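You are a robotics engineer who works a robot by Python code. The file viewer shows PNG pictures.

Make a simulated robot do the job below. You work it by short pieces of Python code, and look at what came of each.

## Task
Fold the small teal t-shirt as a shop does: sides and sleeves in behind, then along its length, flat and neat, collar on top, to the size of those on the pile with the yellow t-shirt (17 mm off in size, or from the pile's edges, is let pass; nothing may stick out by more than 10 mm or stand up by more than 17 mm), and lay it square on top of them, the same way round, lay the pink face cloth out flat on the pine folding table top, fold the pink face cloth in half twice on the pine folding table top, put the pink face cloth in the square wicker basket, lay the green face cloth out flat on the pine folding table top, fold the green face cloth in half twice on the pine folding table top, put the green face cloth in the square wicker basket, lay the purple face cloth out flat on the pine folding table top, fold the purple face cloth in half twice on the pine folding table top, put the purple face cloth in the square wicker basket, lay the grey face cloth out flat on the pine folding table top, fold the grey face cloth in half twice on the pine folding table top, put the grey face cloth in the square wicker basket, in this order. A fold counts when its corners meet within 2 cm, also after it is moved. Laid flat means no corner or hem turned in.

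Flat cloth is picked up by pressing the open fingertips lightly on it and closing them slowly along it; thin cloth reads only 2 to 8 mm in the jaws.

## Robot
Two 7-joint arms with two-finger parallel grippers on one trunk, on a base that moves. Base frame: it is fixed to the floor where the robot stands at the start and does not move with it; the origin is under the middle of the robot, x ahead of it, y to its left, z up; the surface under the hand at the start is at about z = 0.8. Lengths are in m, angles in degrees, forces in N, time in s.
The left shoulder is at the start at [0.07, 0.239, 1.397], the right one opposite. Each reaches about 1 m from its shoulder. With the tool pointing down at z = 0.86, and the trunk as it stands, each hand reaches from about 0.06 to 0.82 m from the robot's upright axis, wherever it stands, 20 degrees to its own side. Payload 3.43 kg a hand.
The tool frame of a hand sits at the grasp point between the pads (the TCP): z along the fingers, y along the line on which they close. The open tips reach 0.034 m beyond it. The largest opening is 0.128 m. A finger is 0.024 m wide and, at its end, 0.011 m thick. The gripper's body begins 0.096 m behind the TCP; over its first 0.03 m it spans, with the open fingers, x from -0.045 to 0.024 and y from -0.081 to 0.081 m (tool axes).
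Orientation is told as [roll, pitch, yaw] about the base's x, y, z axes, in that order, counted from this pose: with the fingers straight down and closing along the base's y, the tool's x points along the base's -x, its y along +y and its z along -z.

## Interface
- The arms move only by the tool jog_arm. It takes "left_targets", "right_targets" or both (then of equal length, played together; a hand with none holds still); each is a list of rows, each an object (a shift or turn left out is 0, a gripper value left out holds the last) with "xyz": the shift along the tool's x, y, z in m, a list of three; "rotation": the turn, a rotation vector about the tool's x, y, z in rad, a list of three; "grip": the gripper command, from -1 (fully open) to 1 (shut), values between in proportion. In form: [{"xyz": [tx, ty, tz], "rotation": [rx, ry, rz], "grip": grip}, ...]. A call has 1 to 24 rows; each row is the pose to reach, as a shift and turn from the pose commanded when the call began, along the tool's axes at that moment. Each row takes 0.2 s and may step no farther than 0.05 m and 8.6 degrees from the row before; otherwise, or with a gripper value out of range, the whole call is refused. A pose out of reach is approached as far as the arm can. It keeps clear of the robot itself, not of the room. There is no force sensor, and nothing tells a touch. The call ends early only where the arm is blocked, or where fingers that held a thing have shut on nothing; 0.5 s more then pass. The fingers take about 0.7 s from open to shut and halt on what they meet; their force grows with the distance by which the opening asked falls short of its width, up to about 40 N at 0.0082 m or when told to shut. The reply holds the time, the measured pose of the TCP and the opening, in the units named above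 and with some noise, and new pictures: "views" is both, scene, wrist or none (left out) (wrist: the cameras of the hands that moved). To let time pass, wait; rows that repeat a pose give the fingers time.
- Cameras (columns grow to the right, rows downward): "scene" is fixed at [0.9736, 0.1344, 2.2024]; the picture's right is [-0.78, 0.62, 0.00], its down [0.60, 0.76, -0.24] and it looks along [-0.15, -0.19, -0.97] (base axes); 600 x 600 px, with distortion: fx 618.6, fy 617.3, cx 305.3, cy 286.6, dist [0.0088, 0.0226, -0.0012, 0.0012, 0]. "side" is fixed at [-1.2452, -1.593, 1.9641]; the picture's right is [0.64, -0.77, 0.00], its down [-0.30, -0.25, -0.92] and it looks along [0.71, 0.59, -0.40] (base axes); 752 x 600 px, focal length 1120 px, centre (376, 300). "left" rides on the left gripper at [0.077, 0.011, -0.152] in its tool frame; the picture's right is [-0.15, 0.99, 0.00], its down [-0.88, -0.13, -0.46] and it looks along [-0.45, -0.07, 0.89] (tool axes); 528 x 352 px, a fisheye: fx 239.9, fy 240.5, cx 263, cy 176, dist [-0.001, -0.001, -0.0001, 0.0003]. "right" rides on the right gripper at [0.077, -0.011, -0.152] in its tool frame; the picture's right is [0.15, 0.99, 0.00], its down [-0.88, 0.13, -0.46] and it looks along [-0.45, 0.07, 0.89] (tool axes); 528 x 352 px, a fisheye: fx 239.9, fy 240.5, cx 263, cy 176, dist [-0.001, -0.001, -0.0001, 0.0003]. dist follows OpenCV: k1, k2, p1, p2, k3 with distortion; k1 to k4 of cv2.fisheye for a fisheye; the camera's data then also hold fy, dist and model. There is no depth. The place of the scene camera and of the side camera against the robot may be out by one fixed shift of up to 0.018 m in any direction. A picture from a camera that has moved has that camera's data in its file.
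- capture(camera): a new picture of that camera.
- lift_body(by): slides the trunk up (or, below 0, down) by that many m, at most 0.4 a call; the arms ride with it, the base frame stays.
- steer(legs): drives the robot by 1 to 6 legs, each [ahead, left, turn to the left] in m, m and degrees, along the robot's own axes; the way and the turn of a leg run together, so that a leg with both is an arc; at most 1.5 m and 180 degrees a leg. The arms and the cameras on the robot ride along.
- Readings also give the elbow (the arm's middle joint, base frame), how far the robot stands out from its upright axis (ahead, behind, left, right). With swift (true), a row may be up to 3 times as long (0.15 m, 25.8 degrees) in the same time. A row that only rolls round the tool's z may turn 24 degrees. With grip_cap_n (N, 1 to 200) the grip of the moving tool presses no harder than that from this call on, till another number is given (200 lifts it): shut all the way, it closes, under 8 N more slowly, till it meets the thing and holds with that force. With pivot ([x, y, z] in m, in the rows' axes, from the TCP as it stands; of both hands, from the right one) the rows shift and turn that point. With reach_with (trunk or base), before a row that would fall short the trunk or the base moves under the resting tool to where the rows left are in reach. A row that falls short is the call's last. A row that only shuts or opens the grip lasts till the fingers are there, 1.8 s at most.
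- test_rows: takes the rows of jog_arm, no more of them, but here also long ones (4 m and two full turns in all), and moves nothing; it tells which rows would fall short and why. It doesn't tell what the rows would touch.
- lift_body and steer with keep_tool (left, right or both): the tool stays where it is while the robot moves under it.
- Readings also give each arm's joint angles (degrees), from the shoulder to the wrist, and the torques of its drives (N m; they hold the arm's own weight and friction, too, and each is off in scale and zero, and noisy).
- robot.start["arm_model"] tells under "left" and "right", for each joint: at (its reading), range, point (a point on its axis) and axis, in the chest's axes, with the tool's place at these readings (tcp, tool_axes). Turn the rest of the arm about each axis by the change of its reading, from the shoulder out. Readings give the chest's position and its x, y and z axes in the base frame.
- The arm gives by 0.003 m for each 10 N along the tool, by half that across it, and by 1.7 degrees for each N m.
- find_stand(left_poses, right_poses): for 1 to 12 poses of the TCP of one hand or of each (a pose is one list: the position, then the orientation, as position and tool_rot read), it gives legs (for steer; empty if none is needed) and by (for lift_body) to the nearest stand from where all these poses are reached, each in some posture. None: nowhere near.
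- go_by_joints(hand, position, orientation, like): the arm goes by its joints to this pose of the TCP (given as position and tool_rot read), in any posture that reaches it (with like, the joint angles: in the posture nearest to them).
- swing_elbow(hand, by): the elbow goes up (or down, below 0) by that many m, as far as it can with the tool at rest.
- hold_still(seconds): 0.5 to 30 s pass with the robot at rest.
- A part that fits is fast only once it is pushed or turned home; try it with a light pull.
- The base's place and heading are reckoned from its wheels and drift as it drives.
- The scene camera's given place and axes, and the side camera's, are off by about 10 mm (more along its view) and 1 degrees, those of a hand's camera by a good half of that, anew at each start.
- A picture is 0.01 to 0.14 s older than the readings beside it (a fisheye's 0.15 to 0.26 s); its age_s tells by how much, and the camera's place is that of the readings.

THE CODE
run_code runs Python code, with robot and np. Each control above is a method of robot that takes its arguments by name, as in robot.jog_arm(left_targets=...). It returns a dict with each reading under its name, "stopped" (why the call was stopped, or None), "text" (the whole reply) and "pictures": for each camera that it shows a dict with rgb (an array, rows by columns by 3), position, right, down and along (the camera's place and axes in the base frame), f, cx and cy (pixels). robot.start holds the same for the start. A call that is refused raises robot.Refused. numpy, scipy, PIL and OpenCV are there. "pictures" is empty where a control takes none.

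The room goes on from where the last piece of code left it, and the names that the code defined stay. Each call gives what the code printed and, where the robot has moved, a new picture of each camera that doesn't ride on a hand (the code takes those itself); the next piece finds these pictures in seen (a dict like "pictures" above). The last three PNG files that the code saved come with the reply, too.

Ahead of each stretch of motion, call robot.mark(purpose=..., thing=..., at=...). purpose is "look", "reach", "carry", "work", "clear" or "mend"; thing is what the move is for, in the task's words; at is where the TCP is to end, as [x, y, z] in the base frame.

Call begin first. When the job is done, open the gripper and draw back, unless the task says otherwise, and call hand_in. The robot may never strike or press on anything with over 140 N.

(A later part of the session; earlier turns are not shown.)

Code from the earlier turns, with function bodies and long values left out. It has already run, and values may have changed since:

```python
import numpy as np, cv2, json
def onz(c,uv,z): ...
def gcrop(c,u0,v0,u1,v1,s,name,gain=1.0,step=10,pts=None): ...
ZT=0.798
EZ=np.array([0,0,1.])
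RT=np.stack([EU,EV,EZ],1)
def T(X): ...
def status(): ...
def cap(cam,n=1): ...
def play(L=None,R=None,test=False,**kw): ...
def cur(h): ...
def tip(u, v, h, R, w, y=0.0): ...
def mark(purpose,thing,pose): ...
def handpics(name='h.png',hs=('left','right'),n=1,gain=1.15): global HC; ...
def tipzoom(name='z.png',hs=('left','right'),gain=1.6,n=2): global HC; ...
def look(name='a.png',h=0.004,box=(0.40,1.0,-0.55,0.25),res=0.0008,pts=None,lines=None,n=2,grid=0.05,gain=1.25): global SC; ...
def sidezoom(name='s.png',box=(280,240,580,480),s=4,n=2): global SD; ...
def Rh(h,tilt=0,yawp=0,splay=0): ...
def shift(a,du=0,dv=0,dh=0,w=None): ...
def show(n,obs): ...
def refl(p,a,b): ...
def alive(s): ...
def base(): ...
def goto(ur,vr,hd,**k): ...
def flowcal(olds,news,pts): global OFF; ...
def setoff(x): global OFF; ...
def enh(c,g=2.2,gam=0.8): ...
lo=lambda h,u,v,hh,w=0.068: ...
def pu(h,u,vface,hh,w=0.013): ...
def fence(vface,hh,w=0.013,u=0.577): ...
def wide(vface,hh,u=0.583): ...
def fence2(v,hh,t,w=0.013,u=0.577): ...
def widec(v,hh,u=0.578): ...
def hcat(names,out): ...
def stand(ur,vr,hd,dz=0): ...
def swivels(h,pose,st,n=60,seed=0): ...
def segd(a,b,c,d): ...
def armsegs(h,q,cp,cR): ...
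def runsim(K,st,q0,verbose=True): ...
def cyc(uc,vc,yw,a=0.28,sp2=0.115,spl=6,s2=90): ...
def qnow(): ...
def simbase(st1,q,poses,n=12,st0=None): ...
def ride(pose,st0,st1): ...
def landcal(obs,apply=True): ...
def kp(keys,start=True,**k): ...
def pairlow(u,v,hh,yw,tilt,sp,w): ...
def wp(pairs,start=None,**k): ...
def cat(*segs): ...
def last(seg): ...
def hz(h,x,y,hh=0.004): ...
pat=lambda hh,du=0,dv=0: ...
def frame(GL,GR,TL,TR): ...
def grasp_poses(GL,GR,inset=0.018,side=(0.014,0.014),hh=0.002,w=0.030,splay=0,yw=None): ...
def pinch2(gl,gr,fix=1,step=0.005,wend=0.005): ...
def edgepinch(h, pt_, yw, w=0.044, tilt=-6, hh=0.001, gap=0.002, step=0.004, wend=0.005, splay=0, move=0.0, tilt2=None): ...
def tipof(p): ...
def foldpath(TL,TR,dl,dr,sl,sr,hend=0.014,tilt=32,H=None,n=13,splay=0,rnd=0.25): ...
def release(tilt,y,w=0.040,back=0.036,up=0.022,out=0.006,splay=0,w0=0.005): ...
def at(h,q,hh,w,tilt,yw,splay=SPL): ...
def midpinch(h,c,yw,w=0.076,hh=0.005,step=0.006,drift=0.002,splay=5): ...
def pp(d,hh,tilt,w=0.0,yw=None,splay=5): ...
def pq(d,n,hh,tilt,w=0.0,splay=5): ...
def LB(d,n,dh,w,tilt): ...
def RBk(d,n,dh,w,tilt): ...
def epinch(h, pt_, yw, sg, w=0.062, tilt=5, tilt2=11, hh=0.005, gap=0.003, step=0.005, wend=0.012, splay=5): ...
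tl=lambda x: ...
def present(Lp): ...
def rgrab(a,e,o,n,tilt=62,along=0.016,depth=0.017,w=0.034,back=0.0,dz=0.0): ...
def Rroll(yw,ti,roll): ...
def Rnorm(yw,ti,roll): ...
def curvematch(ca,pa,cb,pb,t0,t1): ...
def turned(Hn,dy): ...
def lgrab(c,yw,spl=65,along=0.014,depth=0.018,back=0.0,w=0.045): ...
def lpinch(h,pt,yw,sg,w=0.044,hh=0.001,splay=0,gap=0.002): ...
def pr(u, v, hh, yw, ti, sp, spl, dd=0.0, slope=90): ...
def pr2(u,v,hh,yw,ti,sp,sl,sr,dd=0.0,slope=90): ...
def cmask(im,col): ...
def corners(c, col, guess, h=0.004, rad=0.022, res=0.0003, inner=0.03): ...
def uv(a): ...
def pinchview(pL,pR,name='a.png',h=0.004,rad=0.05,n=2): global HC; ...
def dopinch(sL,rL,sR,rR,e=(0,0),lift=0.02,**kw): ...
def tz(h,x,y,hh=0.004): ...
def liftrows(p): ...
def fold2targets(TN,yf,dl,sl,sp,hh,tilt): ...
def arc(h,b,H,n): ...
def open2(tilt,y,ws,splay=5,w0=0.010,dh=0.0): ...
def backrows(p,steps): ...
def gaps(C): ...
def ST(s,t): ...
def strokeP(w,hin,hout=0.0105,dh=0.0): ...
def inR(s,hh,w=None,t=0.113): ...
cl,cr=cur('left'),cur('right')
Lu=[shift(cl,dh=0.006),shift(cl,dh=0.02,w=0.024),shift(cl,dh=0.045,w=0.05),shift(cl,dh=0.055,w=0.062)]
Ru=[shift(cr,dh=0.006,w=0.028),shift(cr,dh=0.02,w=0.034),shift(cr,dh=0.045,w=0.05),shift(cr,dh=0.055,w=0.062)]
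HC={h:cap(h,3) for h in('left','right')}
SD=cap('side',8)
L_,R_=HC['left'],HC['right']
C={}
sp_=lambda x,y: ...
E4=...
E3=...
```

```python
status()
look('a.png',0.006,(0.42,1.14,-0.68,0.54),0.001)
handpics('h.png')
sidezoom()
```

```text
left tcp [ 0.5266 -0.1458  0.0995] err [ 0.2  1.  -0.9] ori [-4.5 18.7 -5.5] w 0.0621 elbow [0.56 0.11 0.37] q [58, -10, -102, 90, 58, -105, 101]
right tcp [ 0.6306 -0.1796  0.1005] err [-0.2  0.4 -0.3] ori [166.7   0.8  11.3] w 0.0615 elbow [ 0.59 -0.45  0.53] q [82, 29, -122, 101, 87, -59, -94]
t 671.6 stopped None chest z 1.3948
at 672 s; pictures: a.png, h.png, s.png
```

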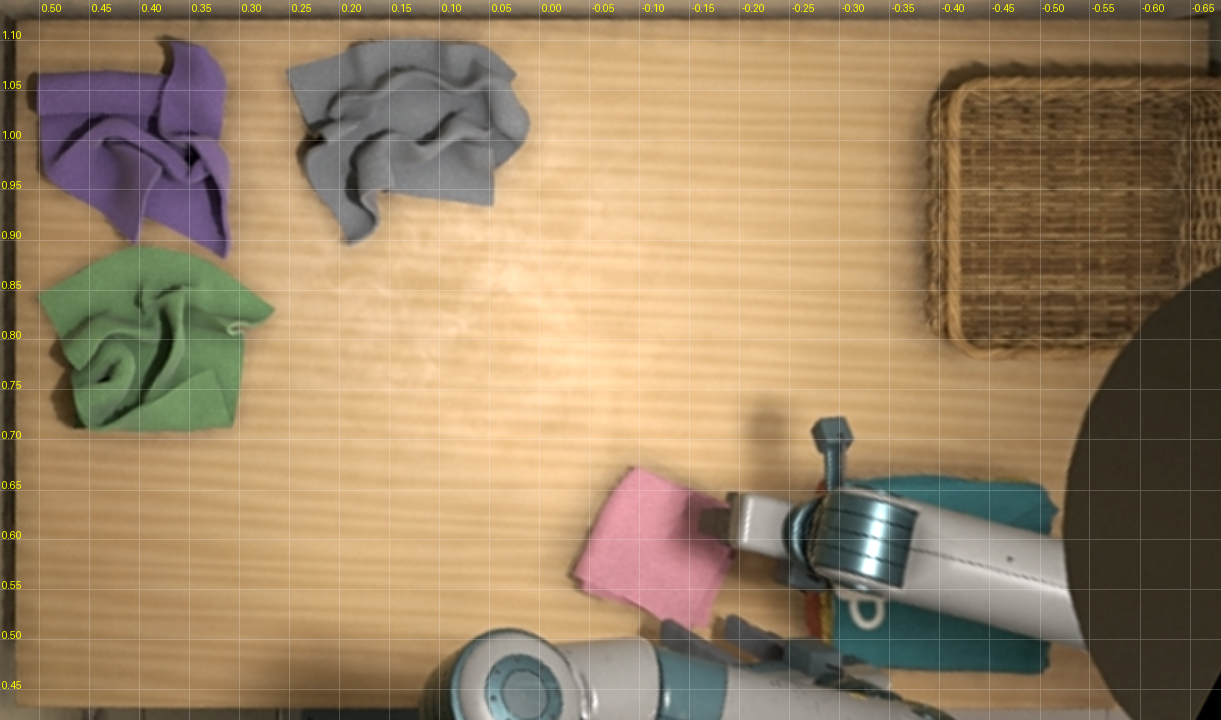

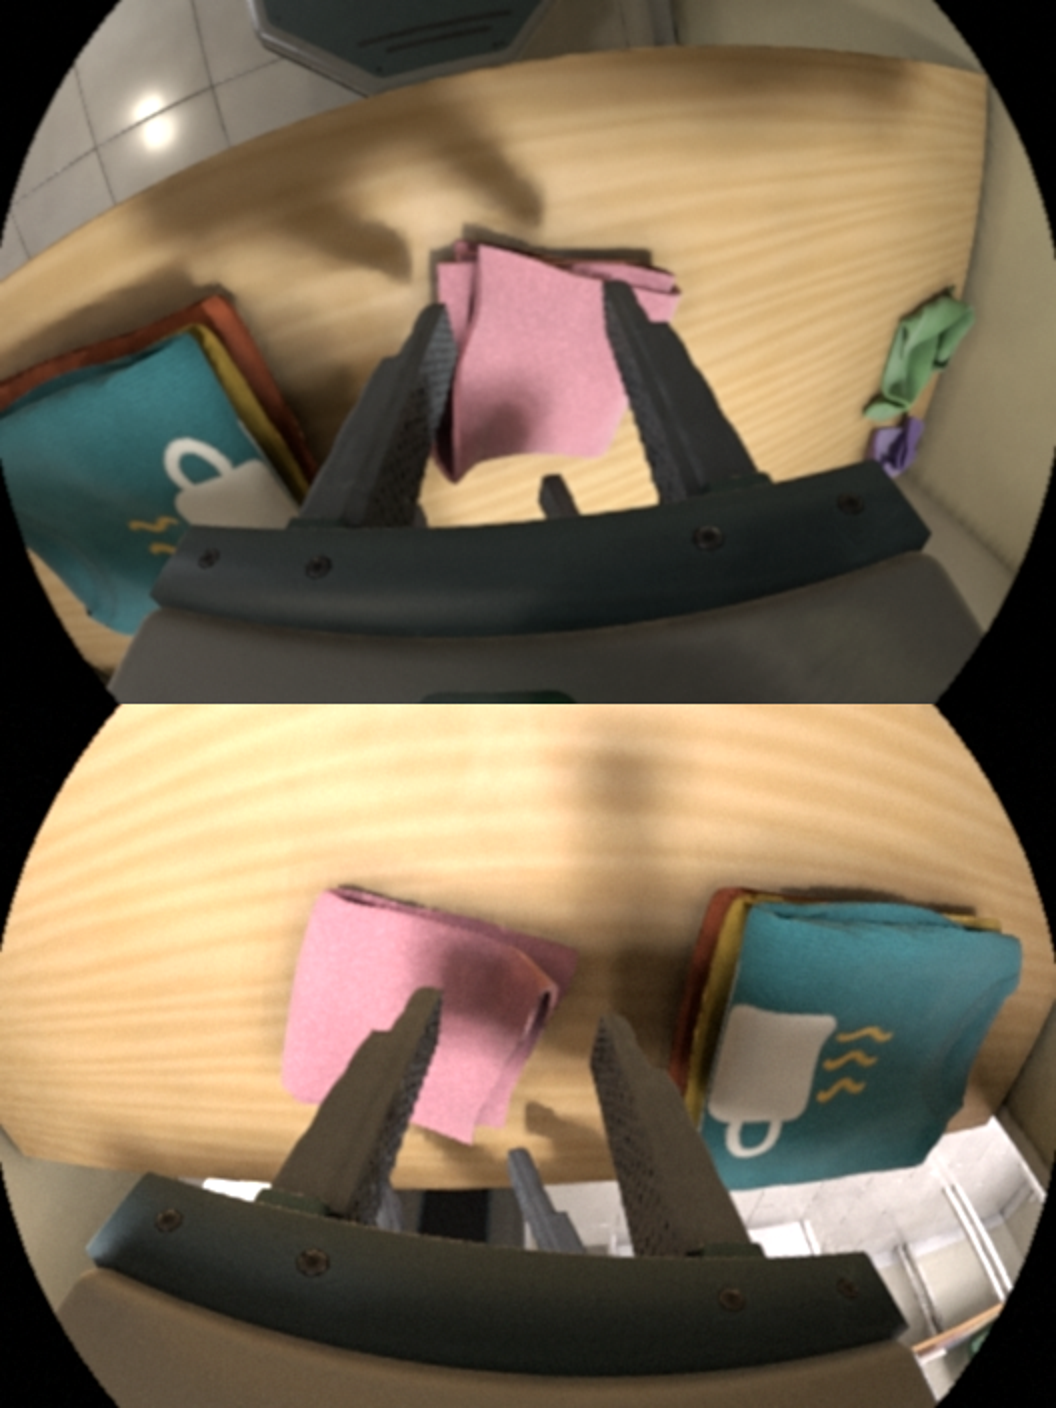

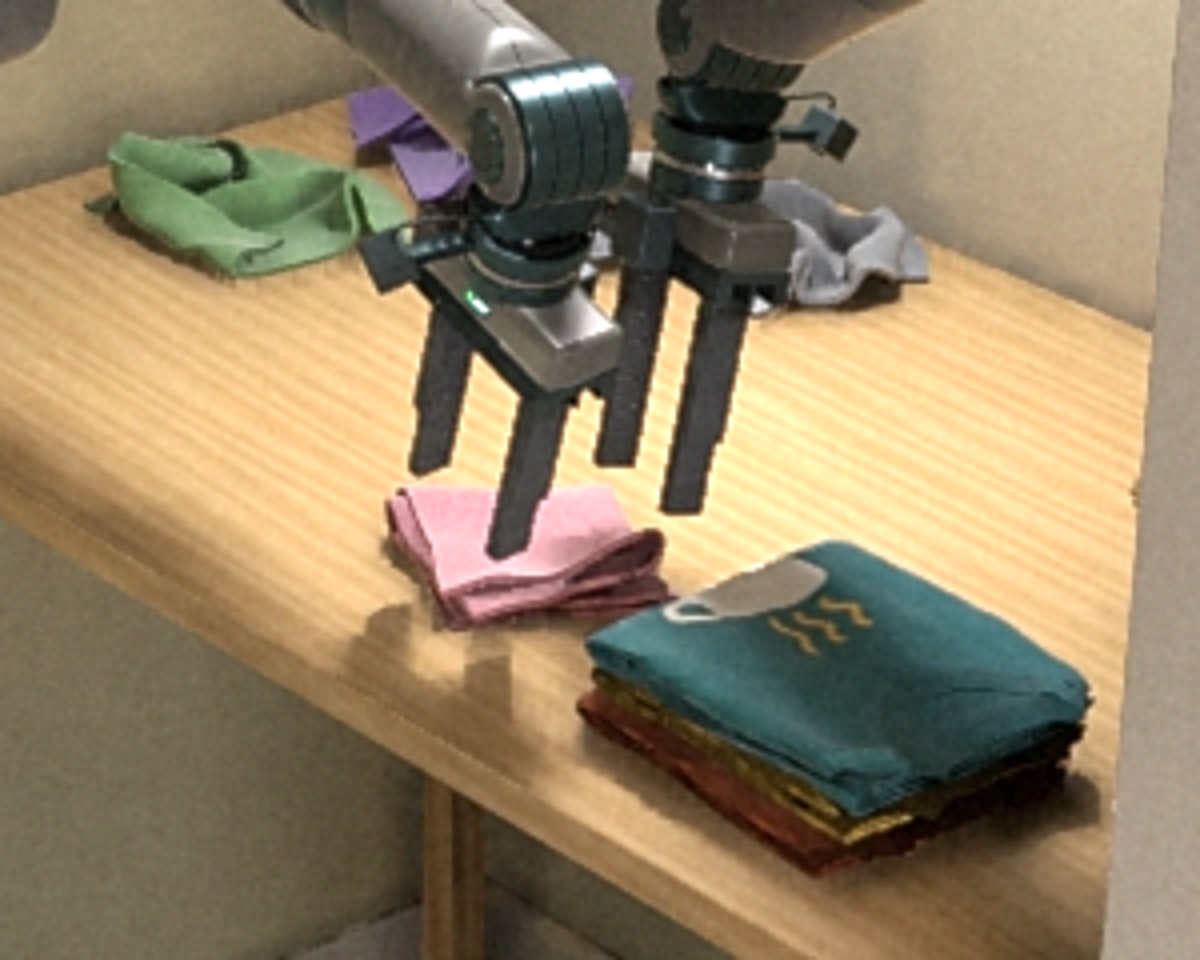

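```python
c3=np.array([0.5125,-0.1618]);ES,ET=uv(67),uv(-23)
def stp(s,t): return c3+ES*s+ET*t
def jaw(h,pin,yw,sg,x,hi,ho,splay,g=None):
    # inner finger's tip at pin (height hi), outer finger x further out at height ho
    ti=np.degrees(np.arcsin(np.clip((hi-ho)/x,-0.5,0.5)))
    p,R,_=tip(pin[0],pin[1],hi,Rh(h,-sg*ti,yw,splay),x,y=sg*(-1 if h=='left' else 1)*x/2);return (p,R,x if g is None else g)
def gather(h,pin,yw,sg,xs,hi,ho,splay,wend):
    hi=np.broadcast_to(hi,len(xs));P=[jaw(h,pin,yw,sg,x,a,b,splay) for x,a,b in zip(xs,hi,ho)]
    R=P[-1][1];f=lambda x:(tip(pin[0],pin[1],hi[-1],R,x,y=sg*(-1 if h=='left' else 1)*x/2)[0],R,0.0)
    return P[0],P[1:]+[f(wend+0.003),f(wend)]
xs=[0.062,0.057,0.053,0.049,0.044,0.039,0.034,0.029,0.024,0.019]
sL,rL=gather('left',stp(0.059,0.016),67,-1,xs,0.0165,[0.0095,0.0105,0.0125,0.014,0.0145,0.015,0.015,0.0152,0.0155,0.0158],8,0.012)
sR,rR=gather('right',stp(0.059,0.099),67,-1,xs,0.0175,[0.0145,0.0145,0.0148,0.015,0.0152,0.0155,0.0158,0.016,0.0163,0.0166],8,0.012)
mid=(at('left',stp(0.14,0.016),0.085,0,-8,67,8),at('right',stp(0.14,0.099),0.085,0,-8,67,8))
end=(at('left',stp(0.236,0.016),0.014,0,-24,68,8),at('right',stp(0.236,0.099),0.014,0,-24,68,8))
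off=(at('left',stp(0.31,0.016),0.04,0,-24,68,8),at('right',stp(0.31,0.099),0.04,0,-24,68,8))
q=runsim([('start',(sL,sR)),('shut',(rL[-1],rR[-1])),('mid',mid),('end',end),('off',off)],base(),qnow())
for h in('left','right'): print(h,[j['range'] for j in robot.start['arm_model'][h]['joints']] if 'joints' in robot.start['arm_model'][h] else robot.start['arm_model'][h].keys())
print(tipof(sL),tipof(sR))
```

```text
start  | l el [0.56 0.17 0.36] q [57, -2, -108, 95, 46, -85, 84]  | r el [ 0.57 -0.46  0.49] q [76, 31, -123, 100, 76, -50, -82]  gap 0.039
shut   | l el [0.56 0.21 0.36] q [58, 4, -107, 100, 46, -80, 82]  | r el [ 0.58 -0.44  0.49] q [76, 28, -122, 98, 78, -50, -82]  gap 0.039
mid    | l el [0.57 0.34 0.41] q [64, 21, -101, 113, 54, -72, 75]  | r el [ 0.62 -0.33  0.52] q [82, 13, -119, 88, 93, -66, -82]  gap 0.039
end    | l el [0.51 0.45 0.4 ] q [58, 37, -100, 100, 69, -44, 45]  | r el [ 0.56 -0.11  0.43] q [66, -18, -121, 30, 100, -84, -105]  gap 0.039
off    | l el [0.49 0.49 0.44] q [61, 44, -100, 99, 80, -45, 33]  | r el [ 0.54 -0.07  0.42] q [63, -23, -93, 20, 73, -91, -109] RES 0.032 gap 0.038
left dict_keys(['at', 'range', 'point', 'axis', 'slides', 'tcp', 'tool_axes'])
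right dict_keys(['at', 'range', 'point', 'axis', 'slides', 'tcp', 'tool_axes'])
[ 0.538246  -0.1420951  0.013    ] [ 0.61458464 -0.17467482  0.016     ]
at 672 s; pictures: none, as the robot has not moved
```

```python
print(robot.start['arm_model']['left']['range'],robot.start['arm_model']['right']['range'])
for ti in(-18,-14):
    mid=(at('left',stp(0.14,0.016),0.085,0,-4,67,8),at('right',stp(0.14,0.099),0.085,0,-4,67,8))
    end=(at('left',stp(0.234,0.016),0.014,0,ti,68,8),at('right',stp(0.234,0.099),0.014,0,ti,68,8))
    op=(at('left',stp(0.255,0.016),0.02,0.05,ti,68,8),at('right',stp(0.255,0.099),0.02,0.05,ti,68,8))
    off=(at('left',stp(0.275,0.016),0.05,0,ti+6,68,8),at('right',stp(0.275,0.099),0.05,0,ti+6,68,8))
    q=runsim([('start',(sL,sR)),('shut',(rL[-1],rR[-1])),('mid',mid),('end',end),('op',op),('off',off)],base(),qnow())
```

```text
[[-66.0, 170.0], [-23.0, 147.0], [-147.0, 147.0], [20.0, 144.0], [-164.0, 164.0], [-115.0, 115.0], [-172.0, 172.0]] [[-66.0, 170.0], [-23.0, 147.0], [-147.0, 147.0], [20.0, 144.0], [-164.0, 164.0], [-115.0, 115.0], [-172.0, 172.0]]
start  | l el [0.56 0.17 0.36] q [57, -2, -108, 95, 46, -85, 84]  | r el [ 0.57 -0.46  0.49] q [76, 31, -123, 100, 76, -50, -82]  gap 0.039
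shut   | l el [0.56 0.21 0.36] q [58, 4, -107, 100, 46, -80, 82]  | r el [ 0.58 -0.44  0.49] q [76, 28, -122, 98, 78, -50, -82]  gap 0.039
mid    | l el [0.58 0.32 0.41] q [64, 19, -102, 113, 53, -76, 77]  | r el [ 0.62 -0.35  0.52] q [82, 15, -118, 91, 90, -63, -81]  gap 0.039
end    | l el [0.52 0.43 0.4 ] q [59, 35, -102, 103, 61, -50, 54]  | r el [ 0.59 -0.16  0.44] q [70, -11, -119, 46, 99, -77, -98]  gap 0.039
op     | l el [0.52 0.45 0.41] q [60, 37, -102, 103, 64, -49, 51]  | r el [ 0.58 -0.13  0.44] q [69, -14, -119, 39, 100, -79, -102]  gap 0.039
off    | l el [0.52 0.45 0.44] q [64, 37, -102, 108, 61, -57, 56]  | r el [ 0.6  -0.16  0.47] q [73, -10, -116, 49, 100, -75, -97]  gap 0.039
start  | l el [0.56 0.17 0.36] q [57, -2, -108, 95, 46, -85, 84]  | r el [ 0.57 -0.46  0.49] q [76, 31, -123, 100, 76, -50, -82]  gap 0.039
shut   | l el [0.56 0.21 0.36] q [58, 4, -107, 100, 46, -80, 82]  | r el [ 0.58 -0.44  0.49] q [76, 28, -122, 98, 78, -50, -82]  gap 0.039
mid    | l el [0.58 0.32 0.41] q [64, 19, -102, 113, 53, -76, 77]  | r el [ 0.62 -0.35  0.52] q [82, 15, -118, 91, 90, -63, -81]  gap 0.039
end    | l el [0.53 0.42 0.4 ] q [60, 33, -102, 104, 57, -54, 58]  | r el [ 0.6  -0.18  0.45] q [71, -7, -118, 52, 98, -73, -96]  gap 0.039
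op     | l el [0.52 0.44 0.41] q [61, 35, -102, 104, 59, -53, 56]  | r el [ 0.59 -0.16  0.45] q [71, -10, -118, 47, 98, -75, -98]  gap 0.039
off    | l el [0.53 0.44 0.43] q [64, 36, -103, 109, 57, -61, 60]  | r el [ 0.61 -0.18  0.47] q [74, -7, -115, 55, 98, -71, -95]  gap 0.039
at 672 s; pictures: none, as the robot has not moved
```

```python
mark('mend','pink face cloth',rL[-1])
L,R=wp([(shift(sL,dh=0.035),shift(sR,dh=0.035)),(shift(sL,dh=0.008),shift(sR,dh=0.008)),(sL,sR)],step=0.016,ang=6)
e=ES*0.006
L+=rL+[shift(rL[-1],dh=0.003),shift(rL[-1],dh=0.004),shift(rL[-1],e[0],e[1],0.012),shift(rL[-1],2*e[0],2*e[1],0.026)]
R+=rR+[shift(rR[-1],dh=0.003),shift(rR[-1],dh=0.004),shift(rR[-1],e[0],e[1],0.012),shift(rR[-1],2*e[0],2*e[1],0.026)]
print(len(L))
r=play(L,R,grip_cap_n=8)
status();handpics();sidezoom()
```

```text
22
left tcp [ 0.5483 -0.1068  0.0754] err [ 0.5  0.7 -0.5] ori [-23.2  -1.2  -8.3] w 0.0104 elbow [0.57 0.22 0.38] q [60, 6, -105, 105, 47, -83, 84]
right tcp [ 0.6322 -0.1432  0.0765] err [-0.5  0.8 -0.3] ori [157.6   5.6   6.3] w 0.0093 elbow [ 0.59 -0.44  0.5 ] q [79, 27, -121, 102, 78, -53, -79]
t 676.7 stopped None chest z 1.3956
at 677 s; pictures: scene, side, h.png, s.png
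```

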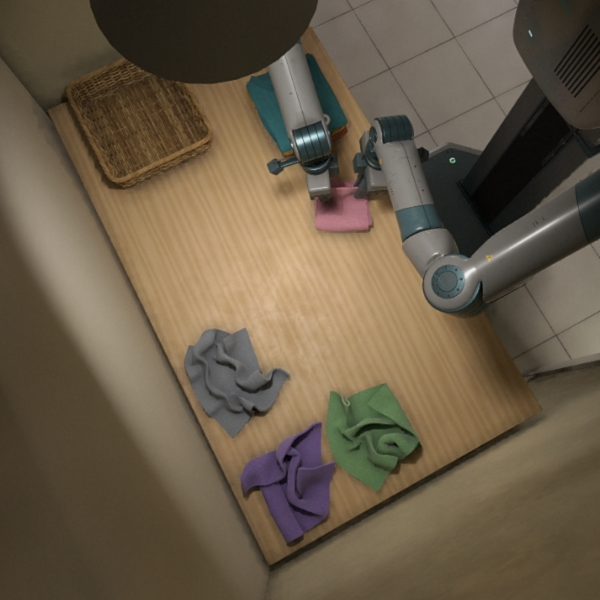

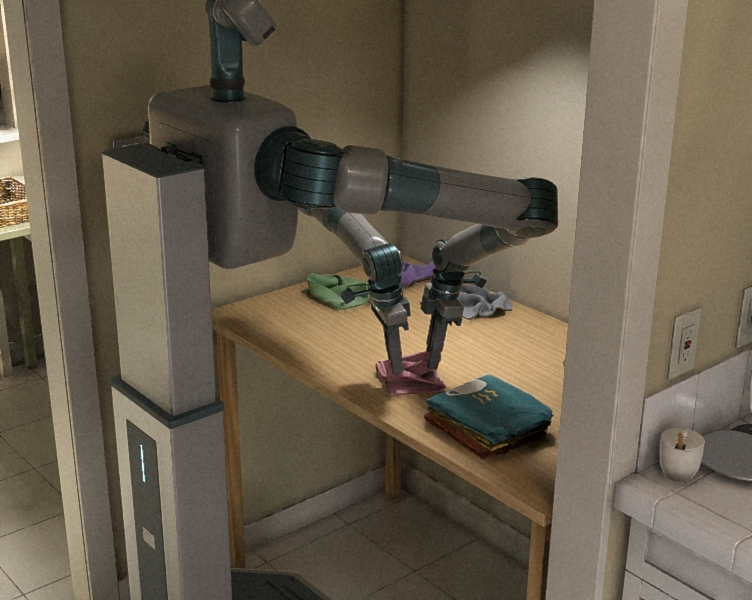

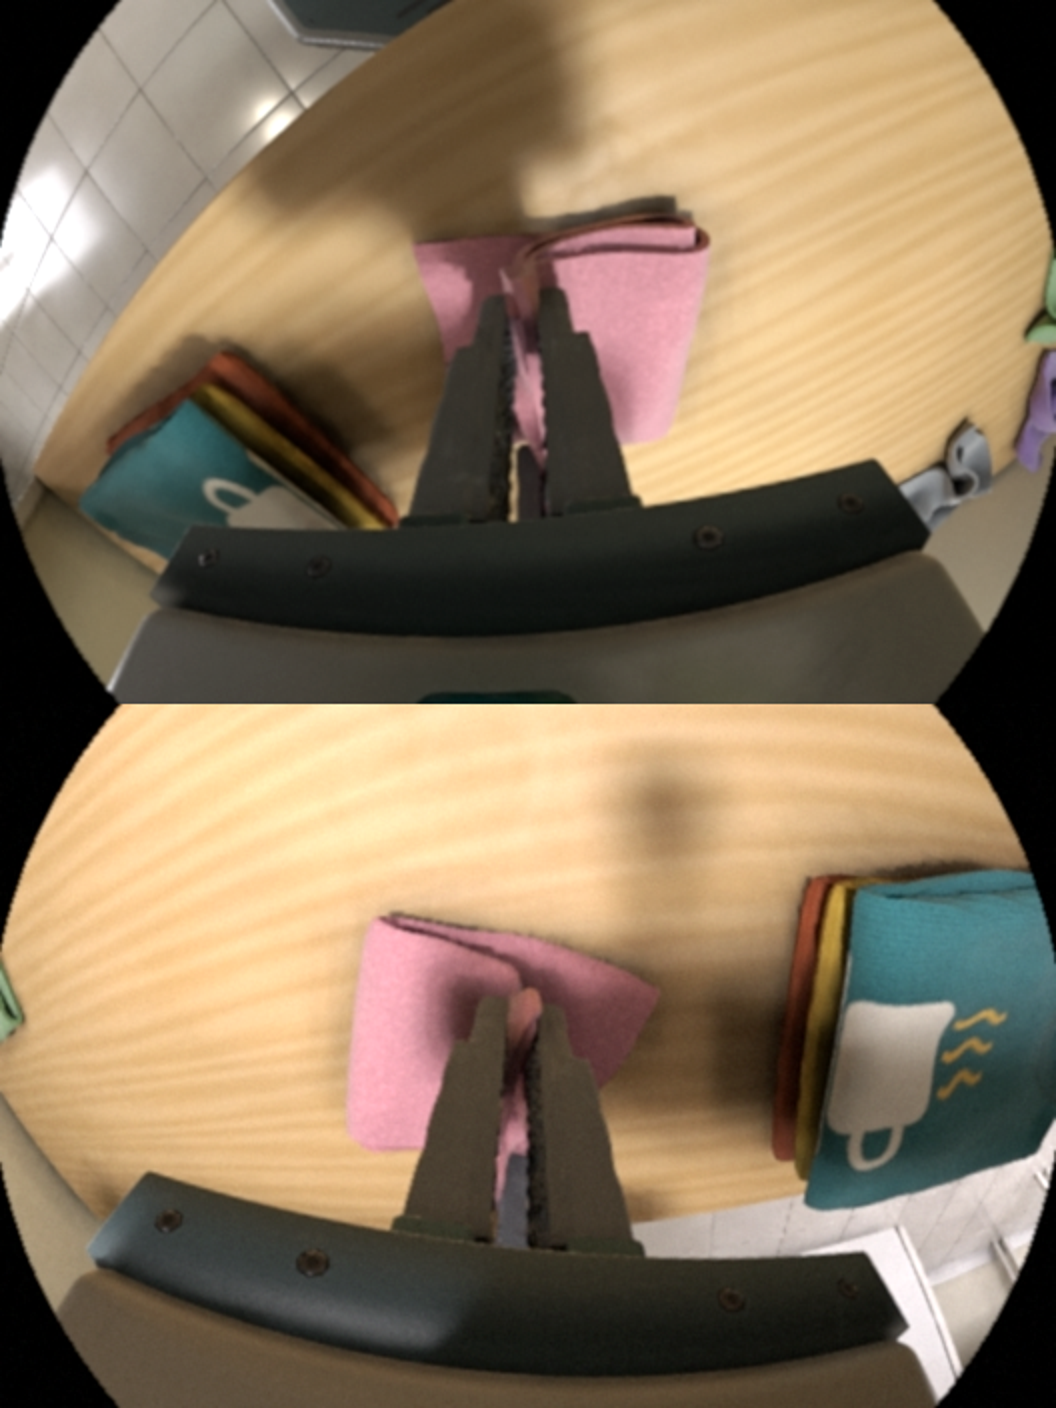

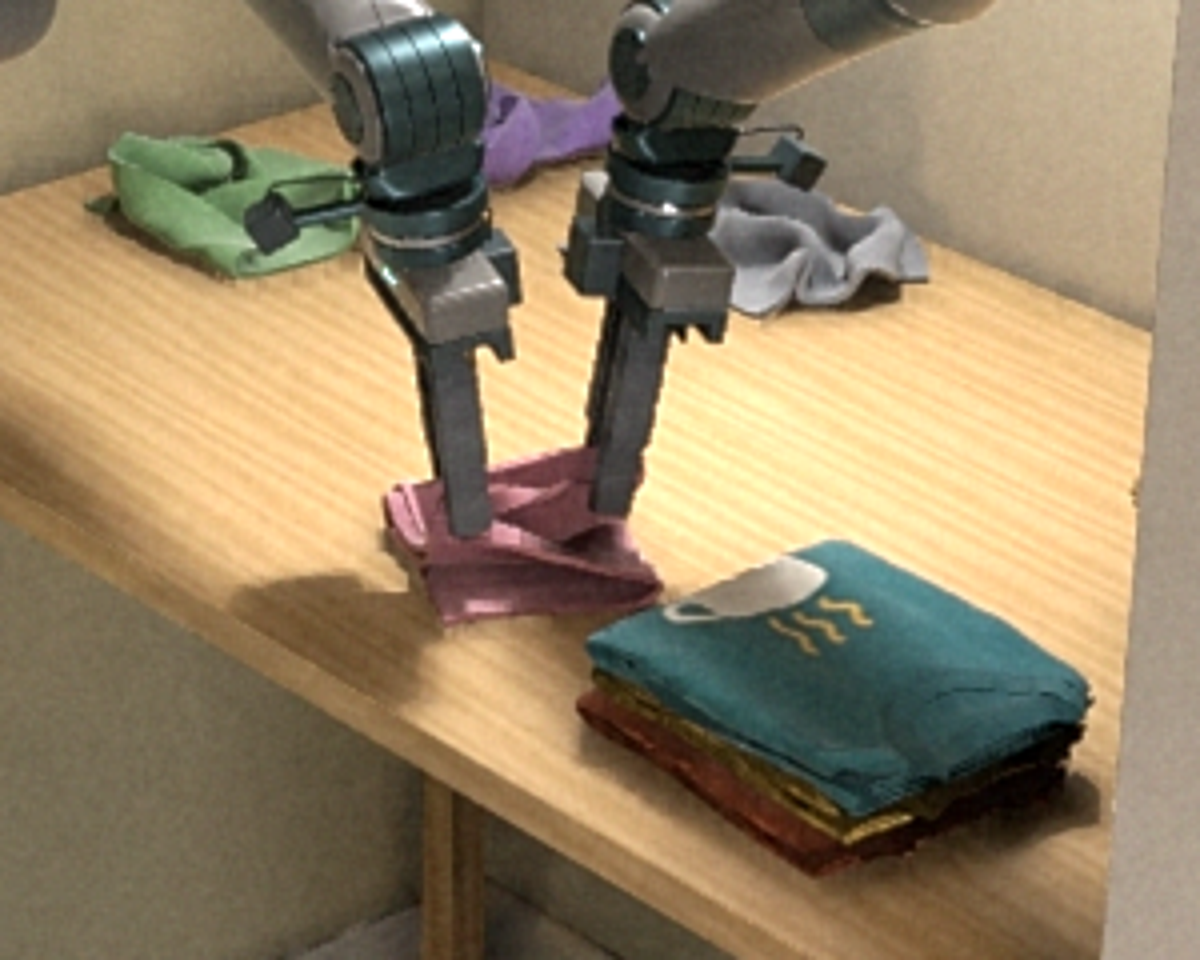

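```python
tipzoom(n=3);sidezoom(box=(365,335,455,405),s=12,n=4)
```

```text
at 677 s; pictures: z.png, s.png
```

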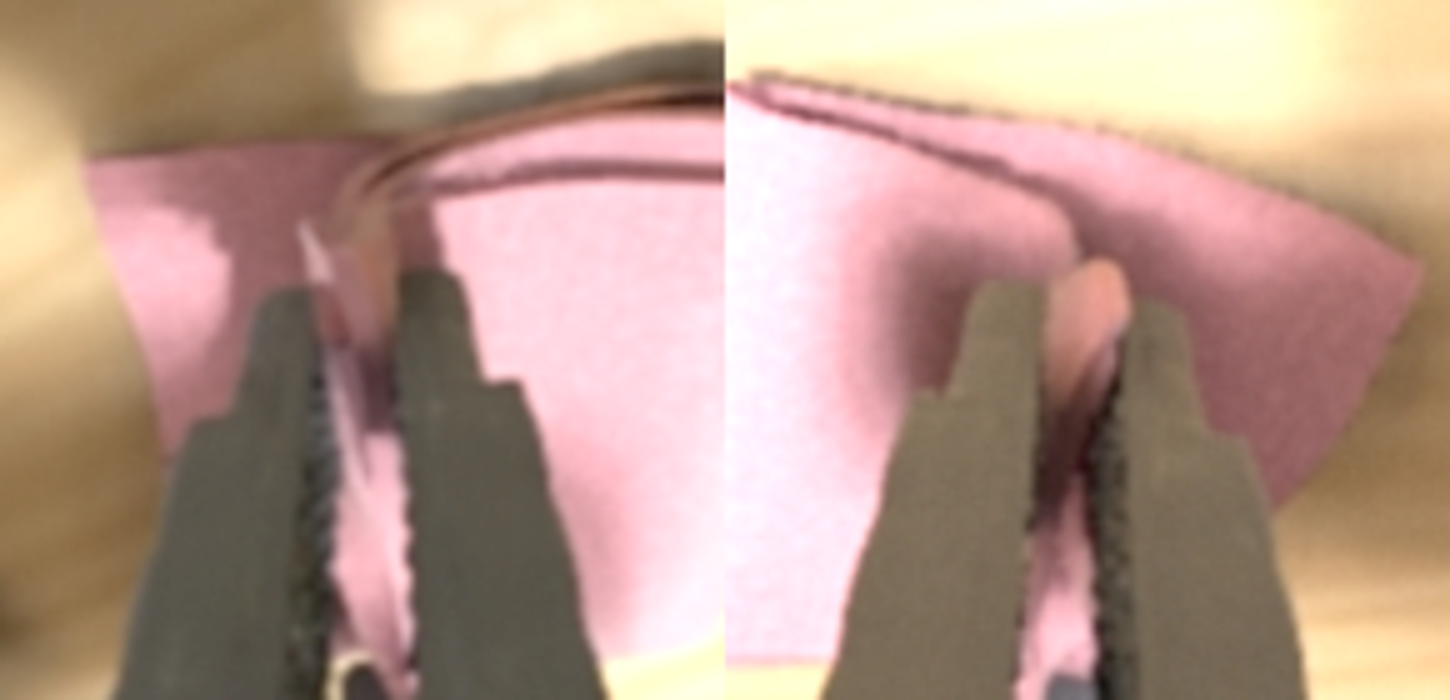

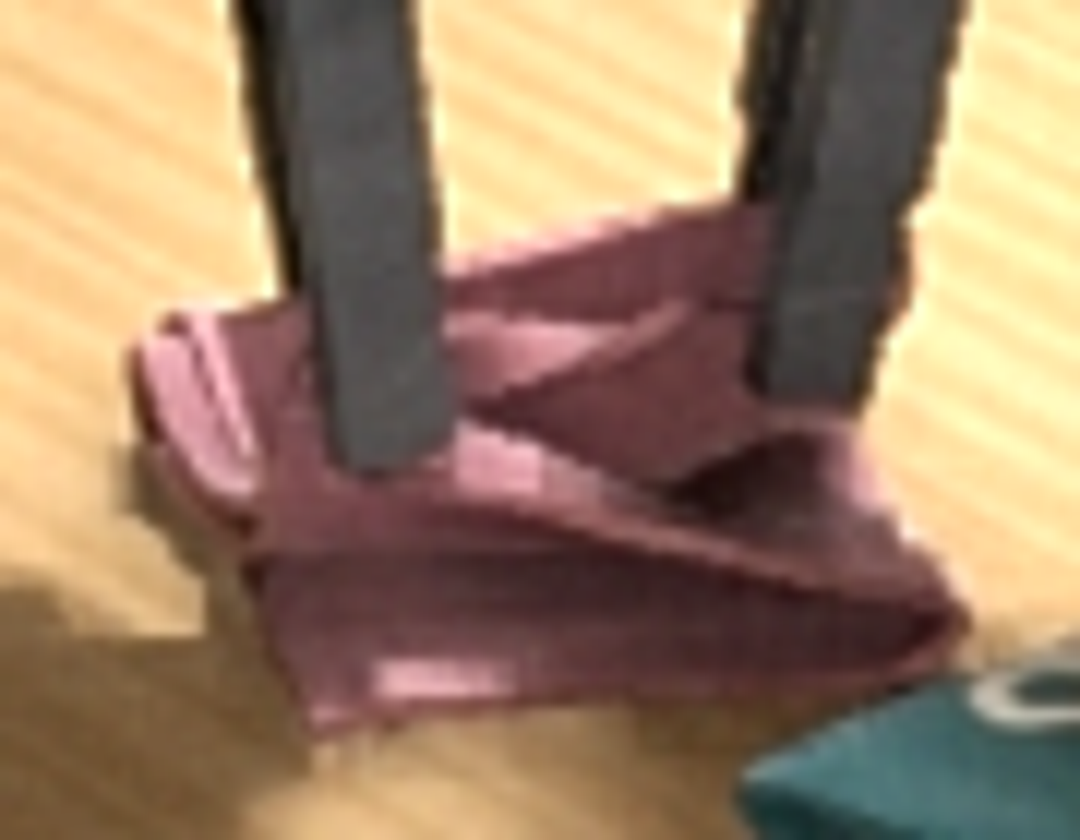

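```python
SC=cap('scene',4);gcrop(SC,305,170,385,240,13,'a.png',1.5,0)
HC={h:cap(h,4) for h in('left','right')}
gcrop(HC['left'],195,90,365,240,7,'l.png',1.5,0);gcrop(HC['right'],165,90,340,240,7,'r.png',1.5,0)
```

```text
at 677 s; pictures: a.png, l.png, r.png
```

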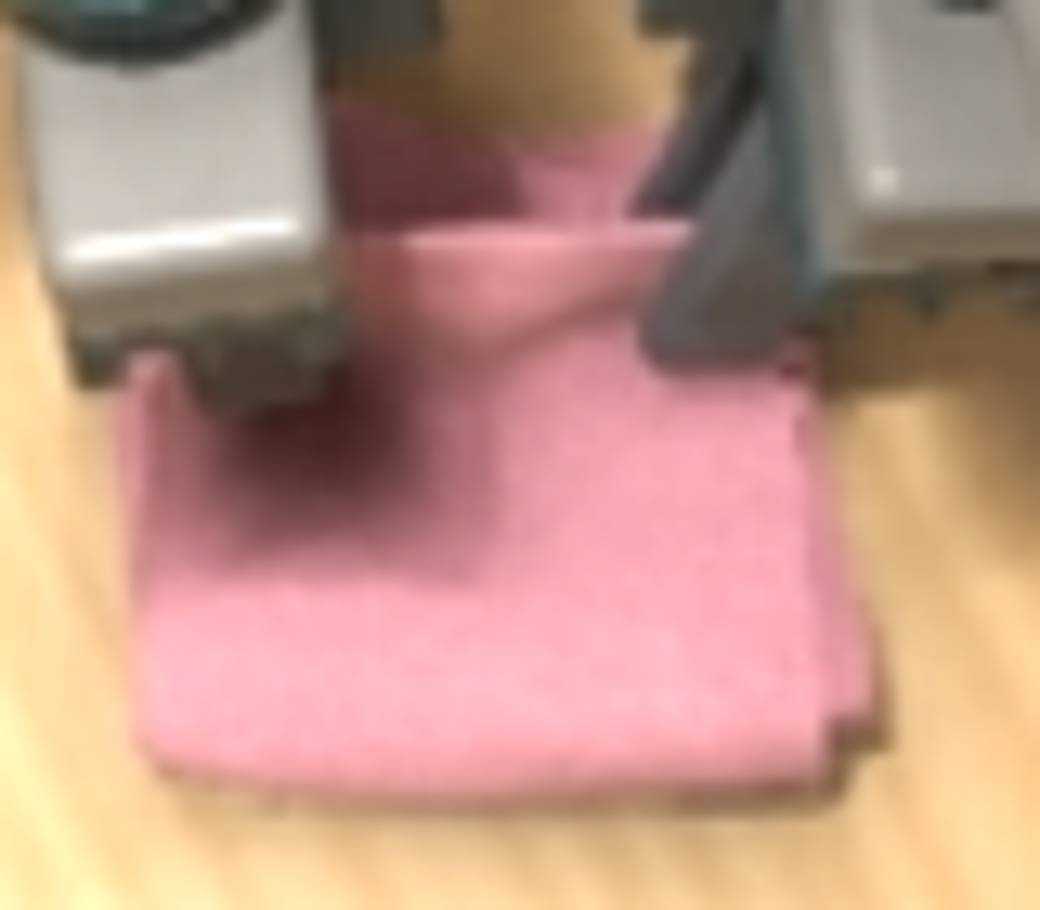

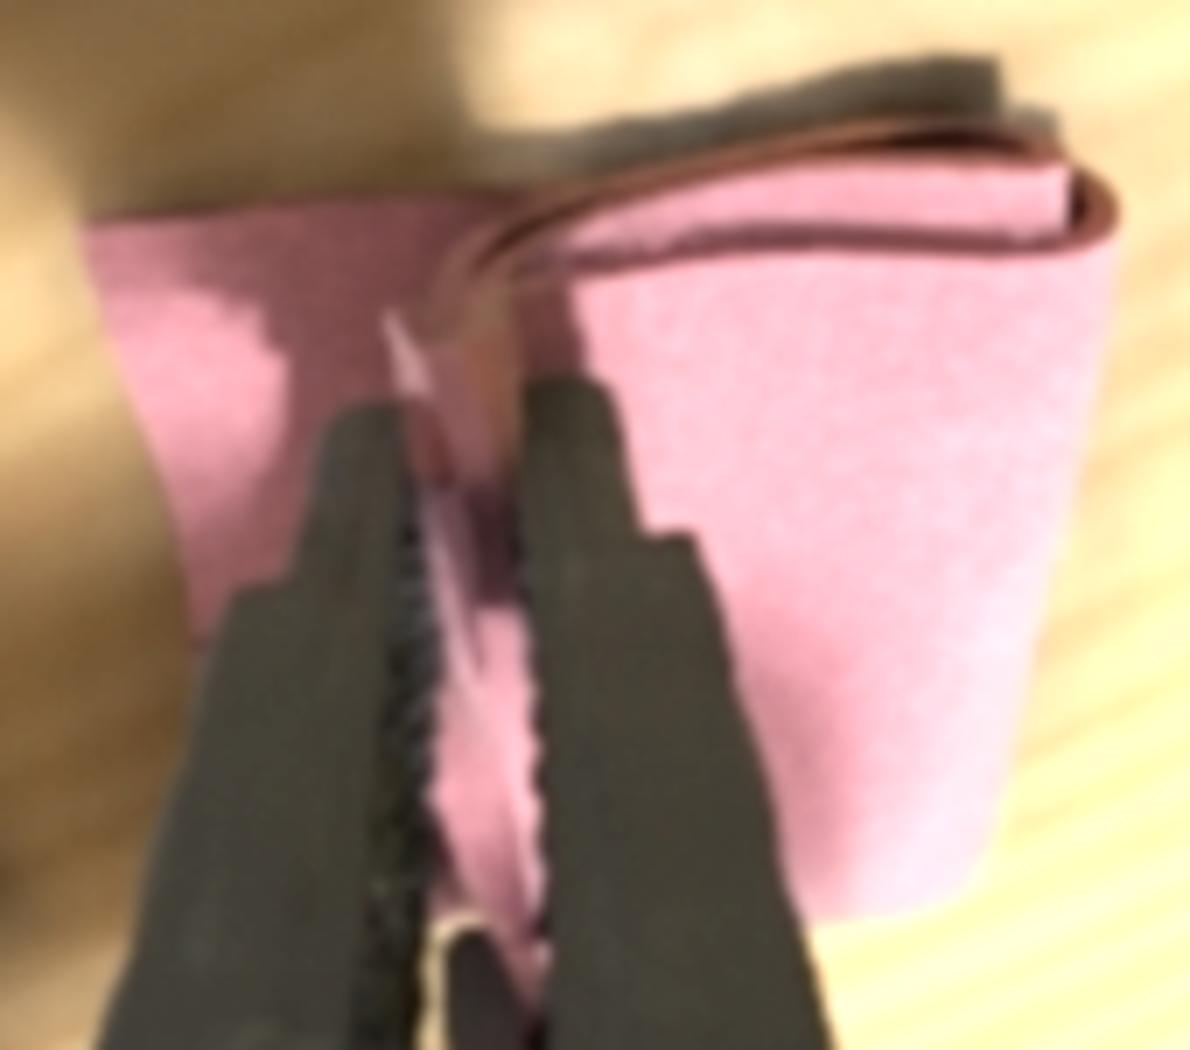

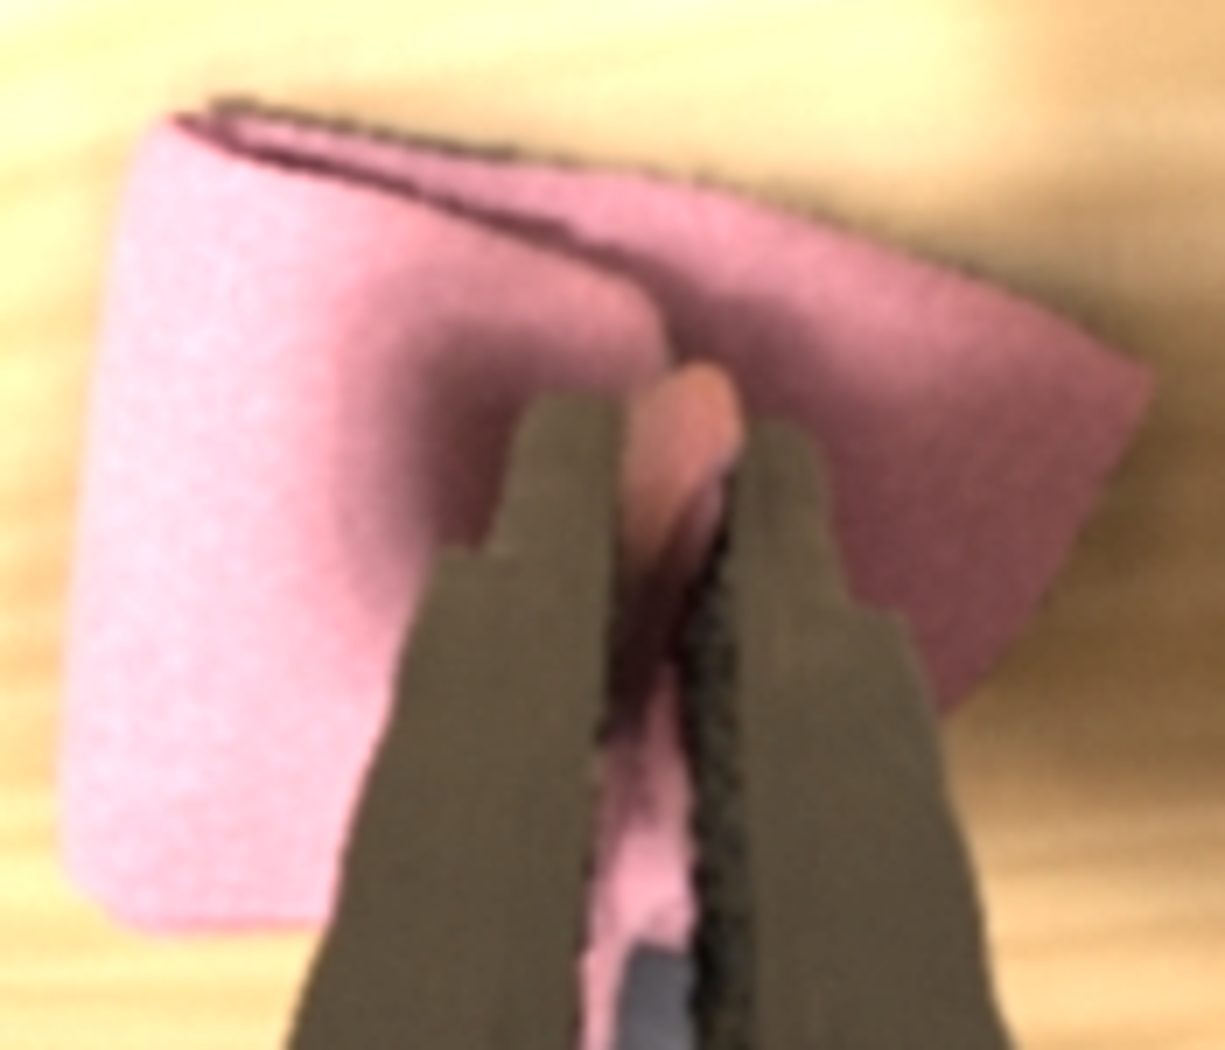

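```python
p0,R0L,_=cur('left');yv=R0L[:,1]
print(yv@RT)
def lw(w,dh=0): return (p0+yv*(w-0.011)/2+EZ*dh,R0L,w)
mark('mend','pink face cloth',lw(0.026))
r=play([lw(0.018),lw(0.026),lw(0.026)],None)
status();HC={h:cap(h,3) for h in('left','right')}
gcrop(HC['left'],195,90,365,240,7,'l.png',1.5,0);sidezoom(box=(365,335,455,405),s=12,n=4)
```

```text
[0.39046586 0.91987992 0.03684211]
left tcp [ 0.5506 -0.0999  0.0754] err [-0.1  0.7 -0.8] ori [-23.2  -1.2  -8.3] w 0.0255 elbow [0.58 0.23 0.38] q [60, 6, -105, 106, 47, -83, 84]
right tcp [ 0.6325 -0.1431  0.0764] err [-0.2  0.8 -0.4] ori [157.7   5.6   6.2] w 0.009 elbow [ 0.59 -0.44  0.5 ] q [79, 27, -121, 102, 78, -53, -79]
t 677.6 stopped None chest z 1.3956
at 678 s; pictures: scene, side, l.png, s.png
```

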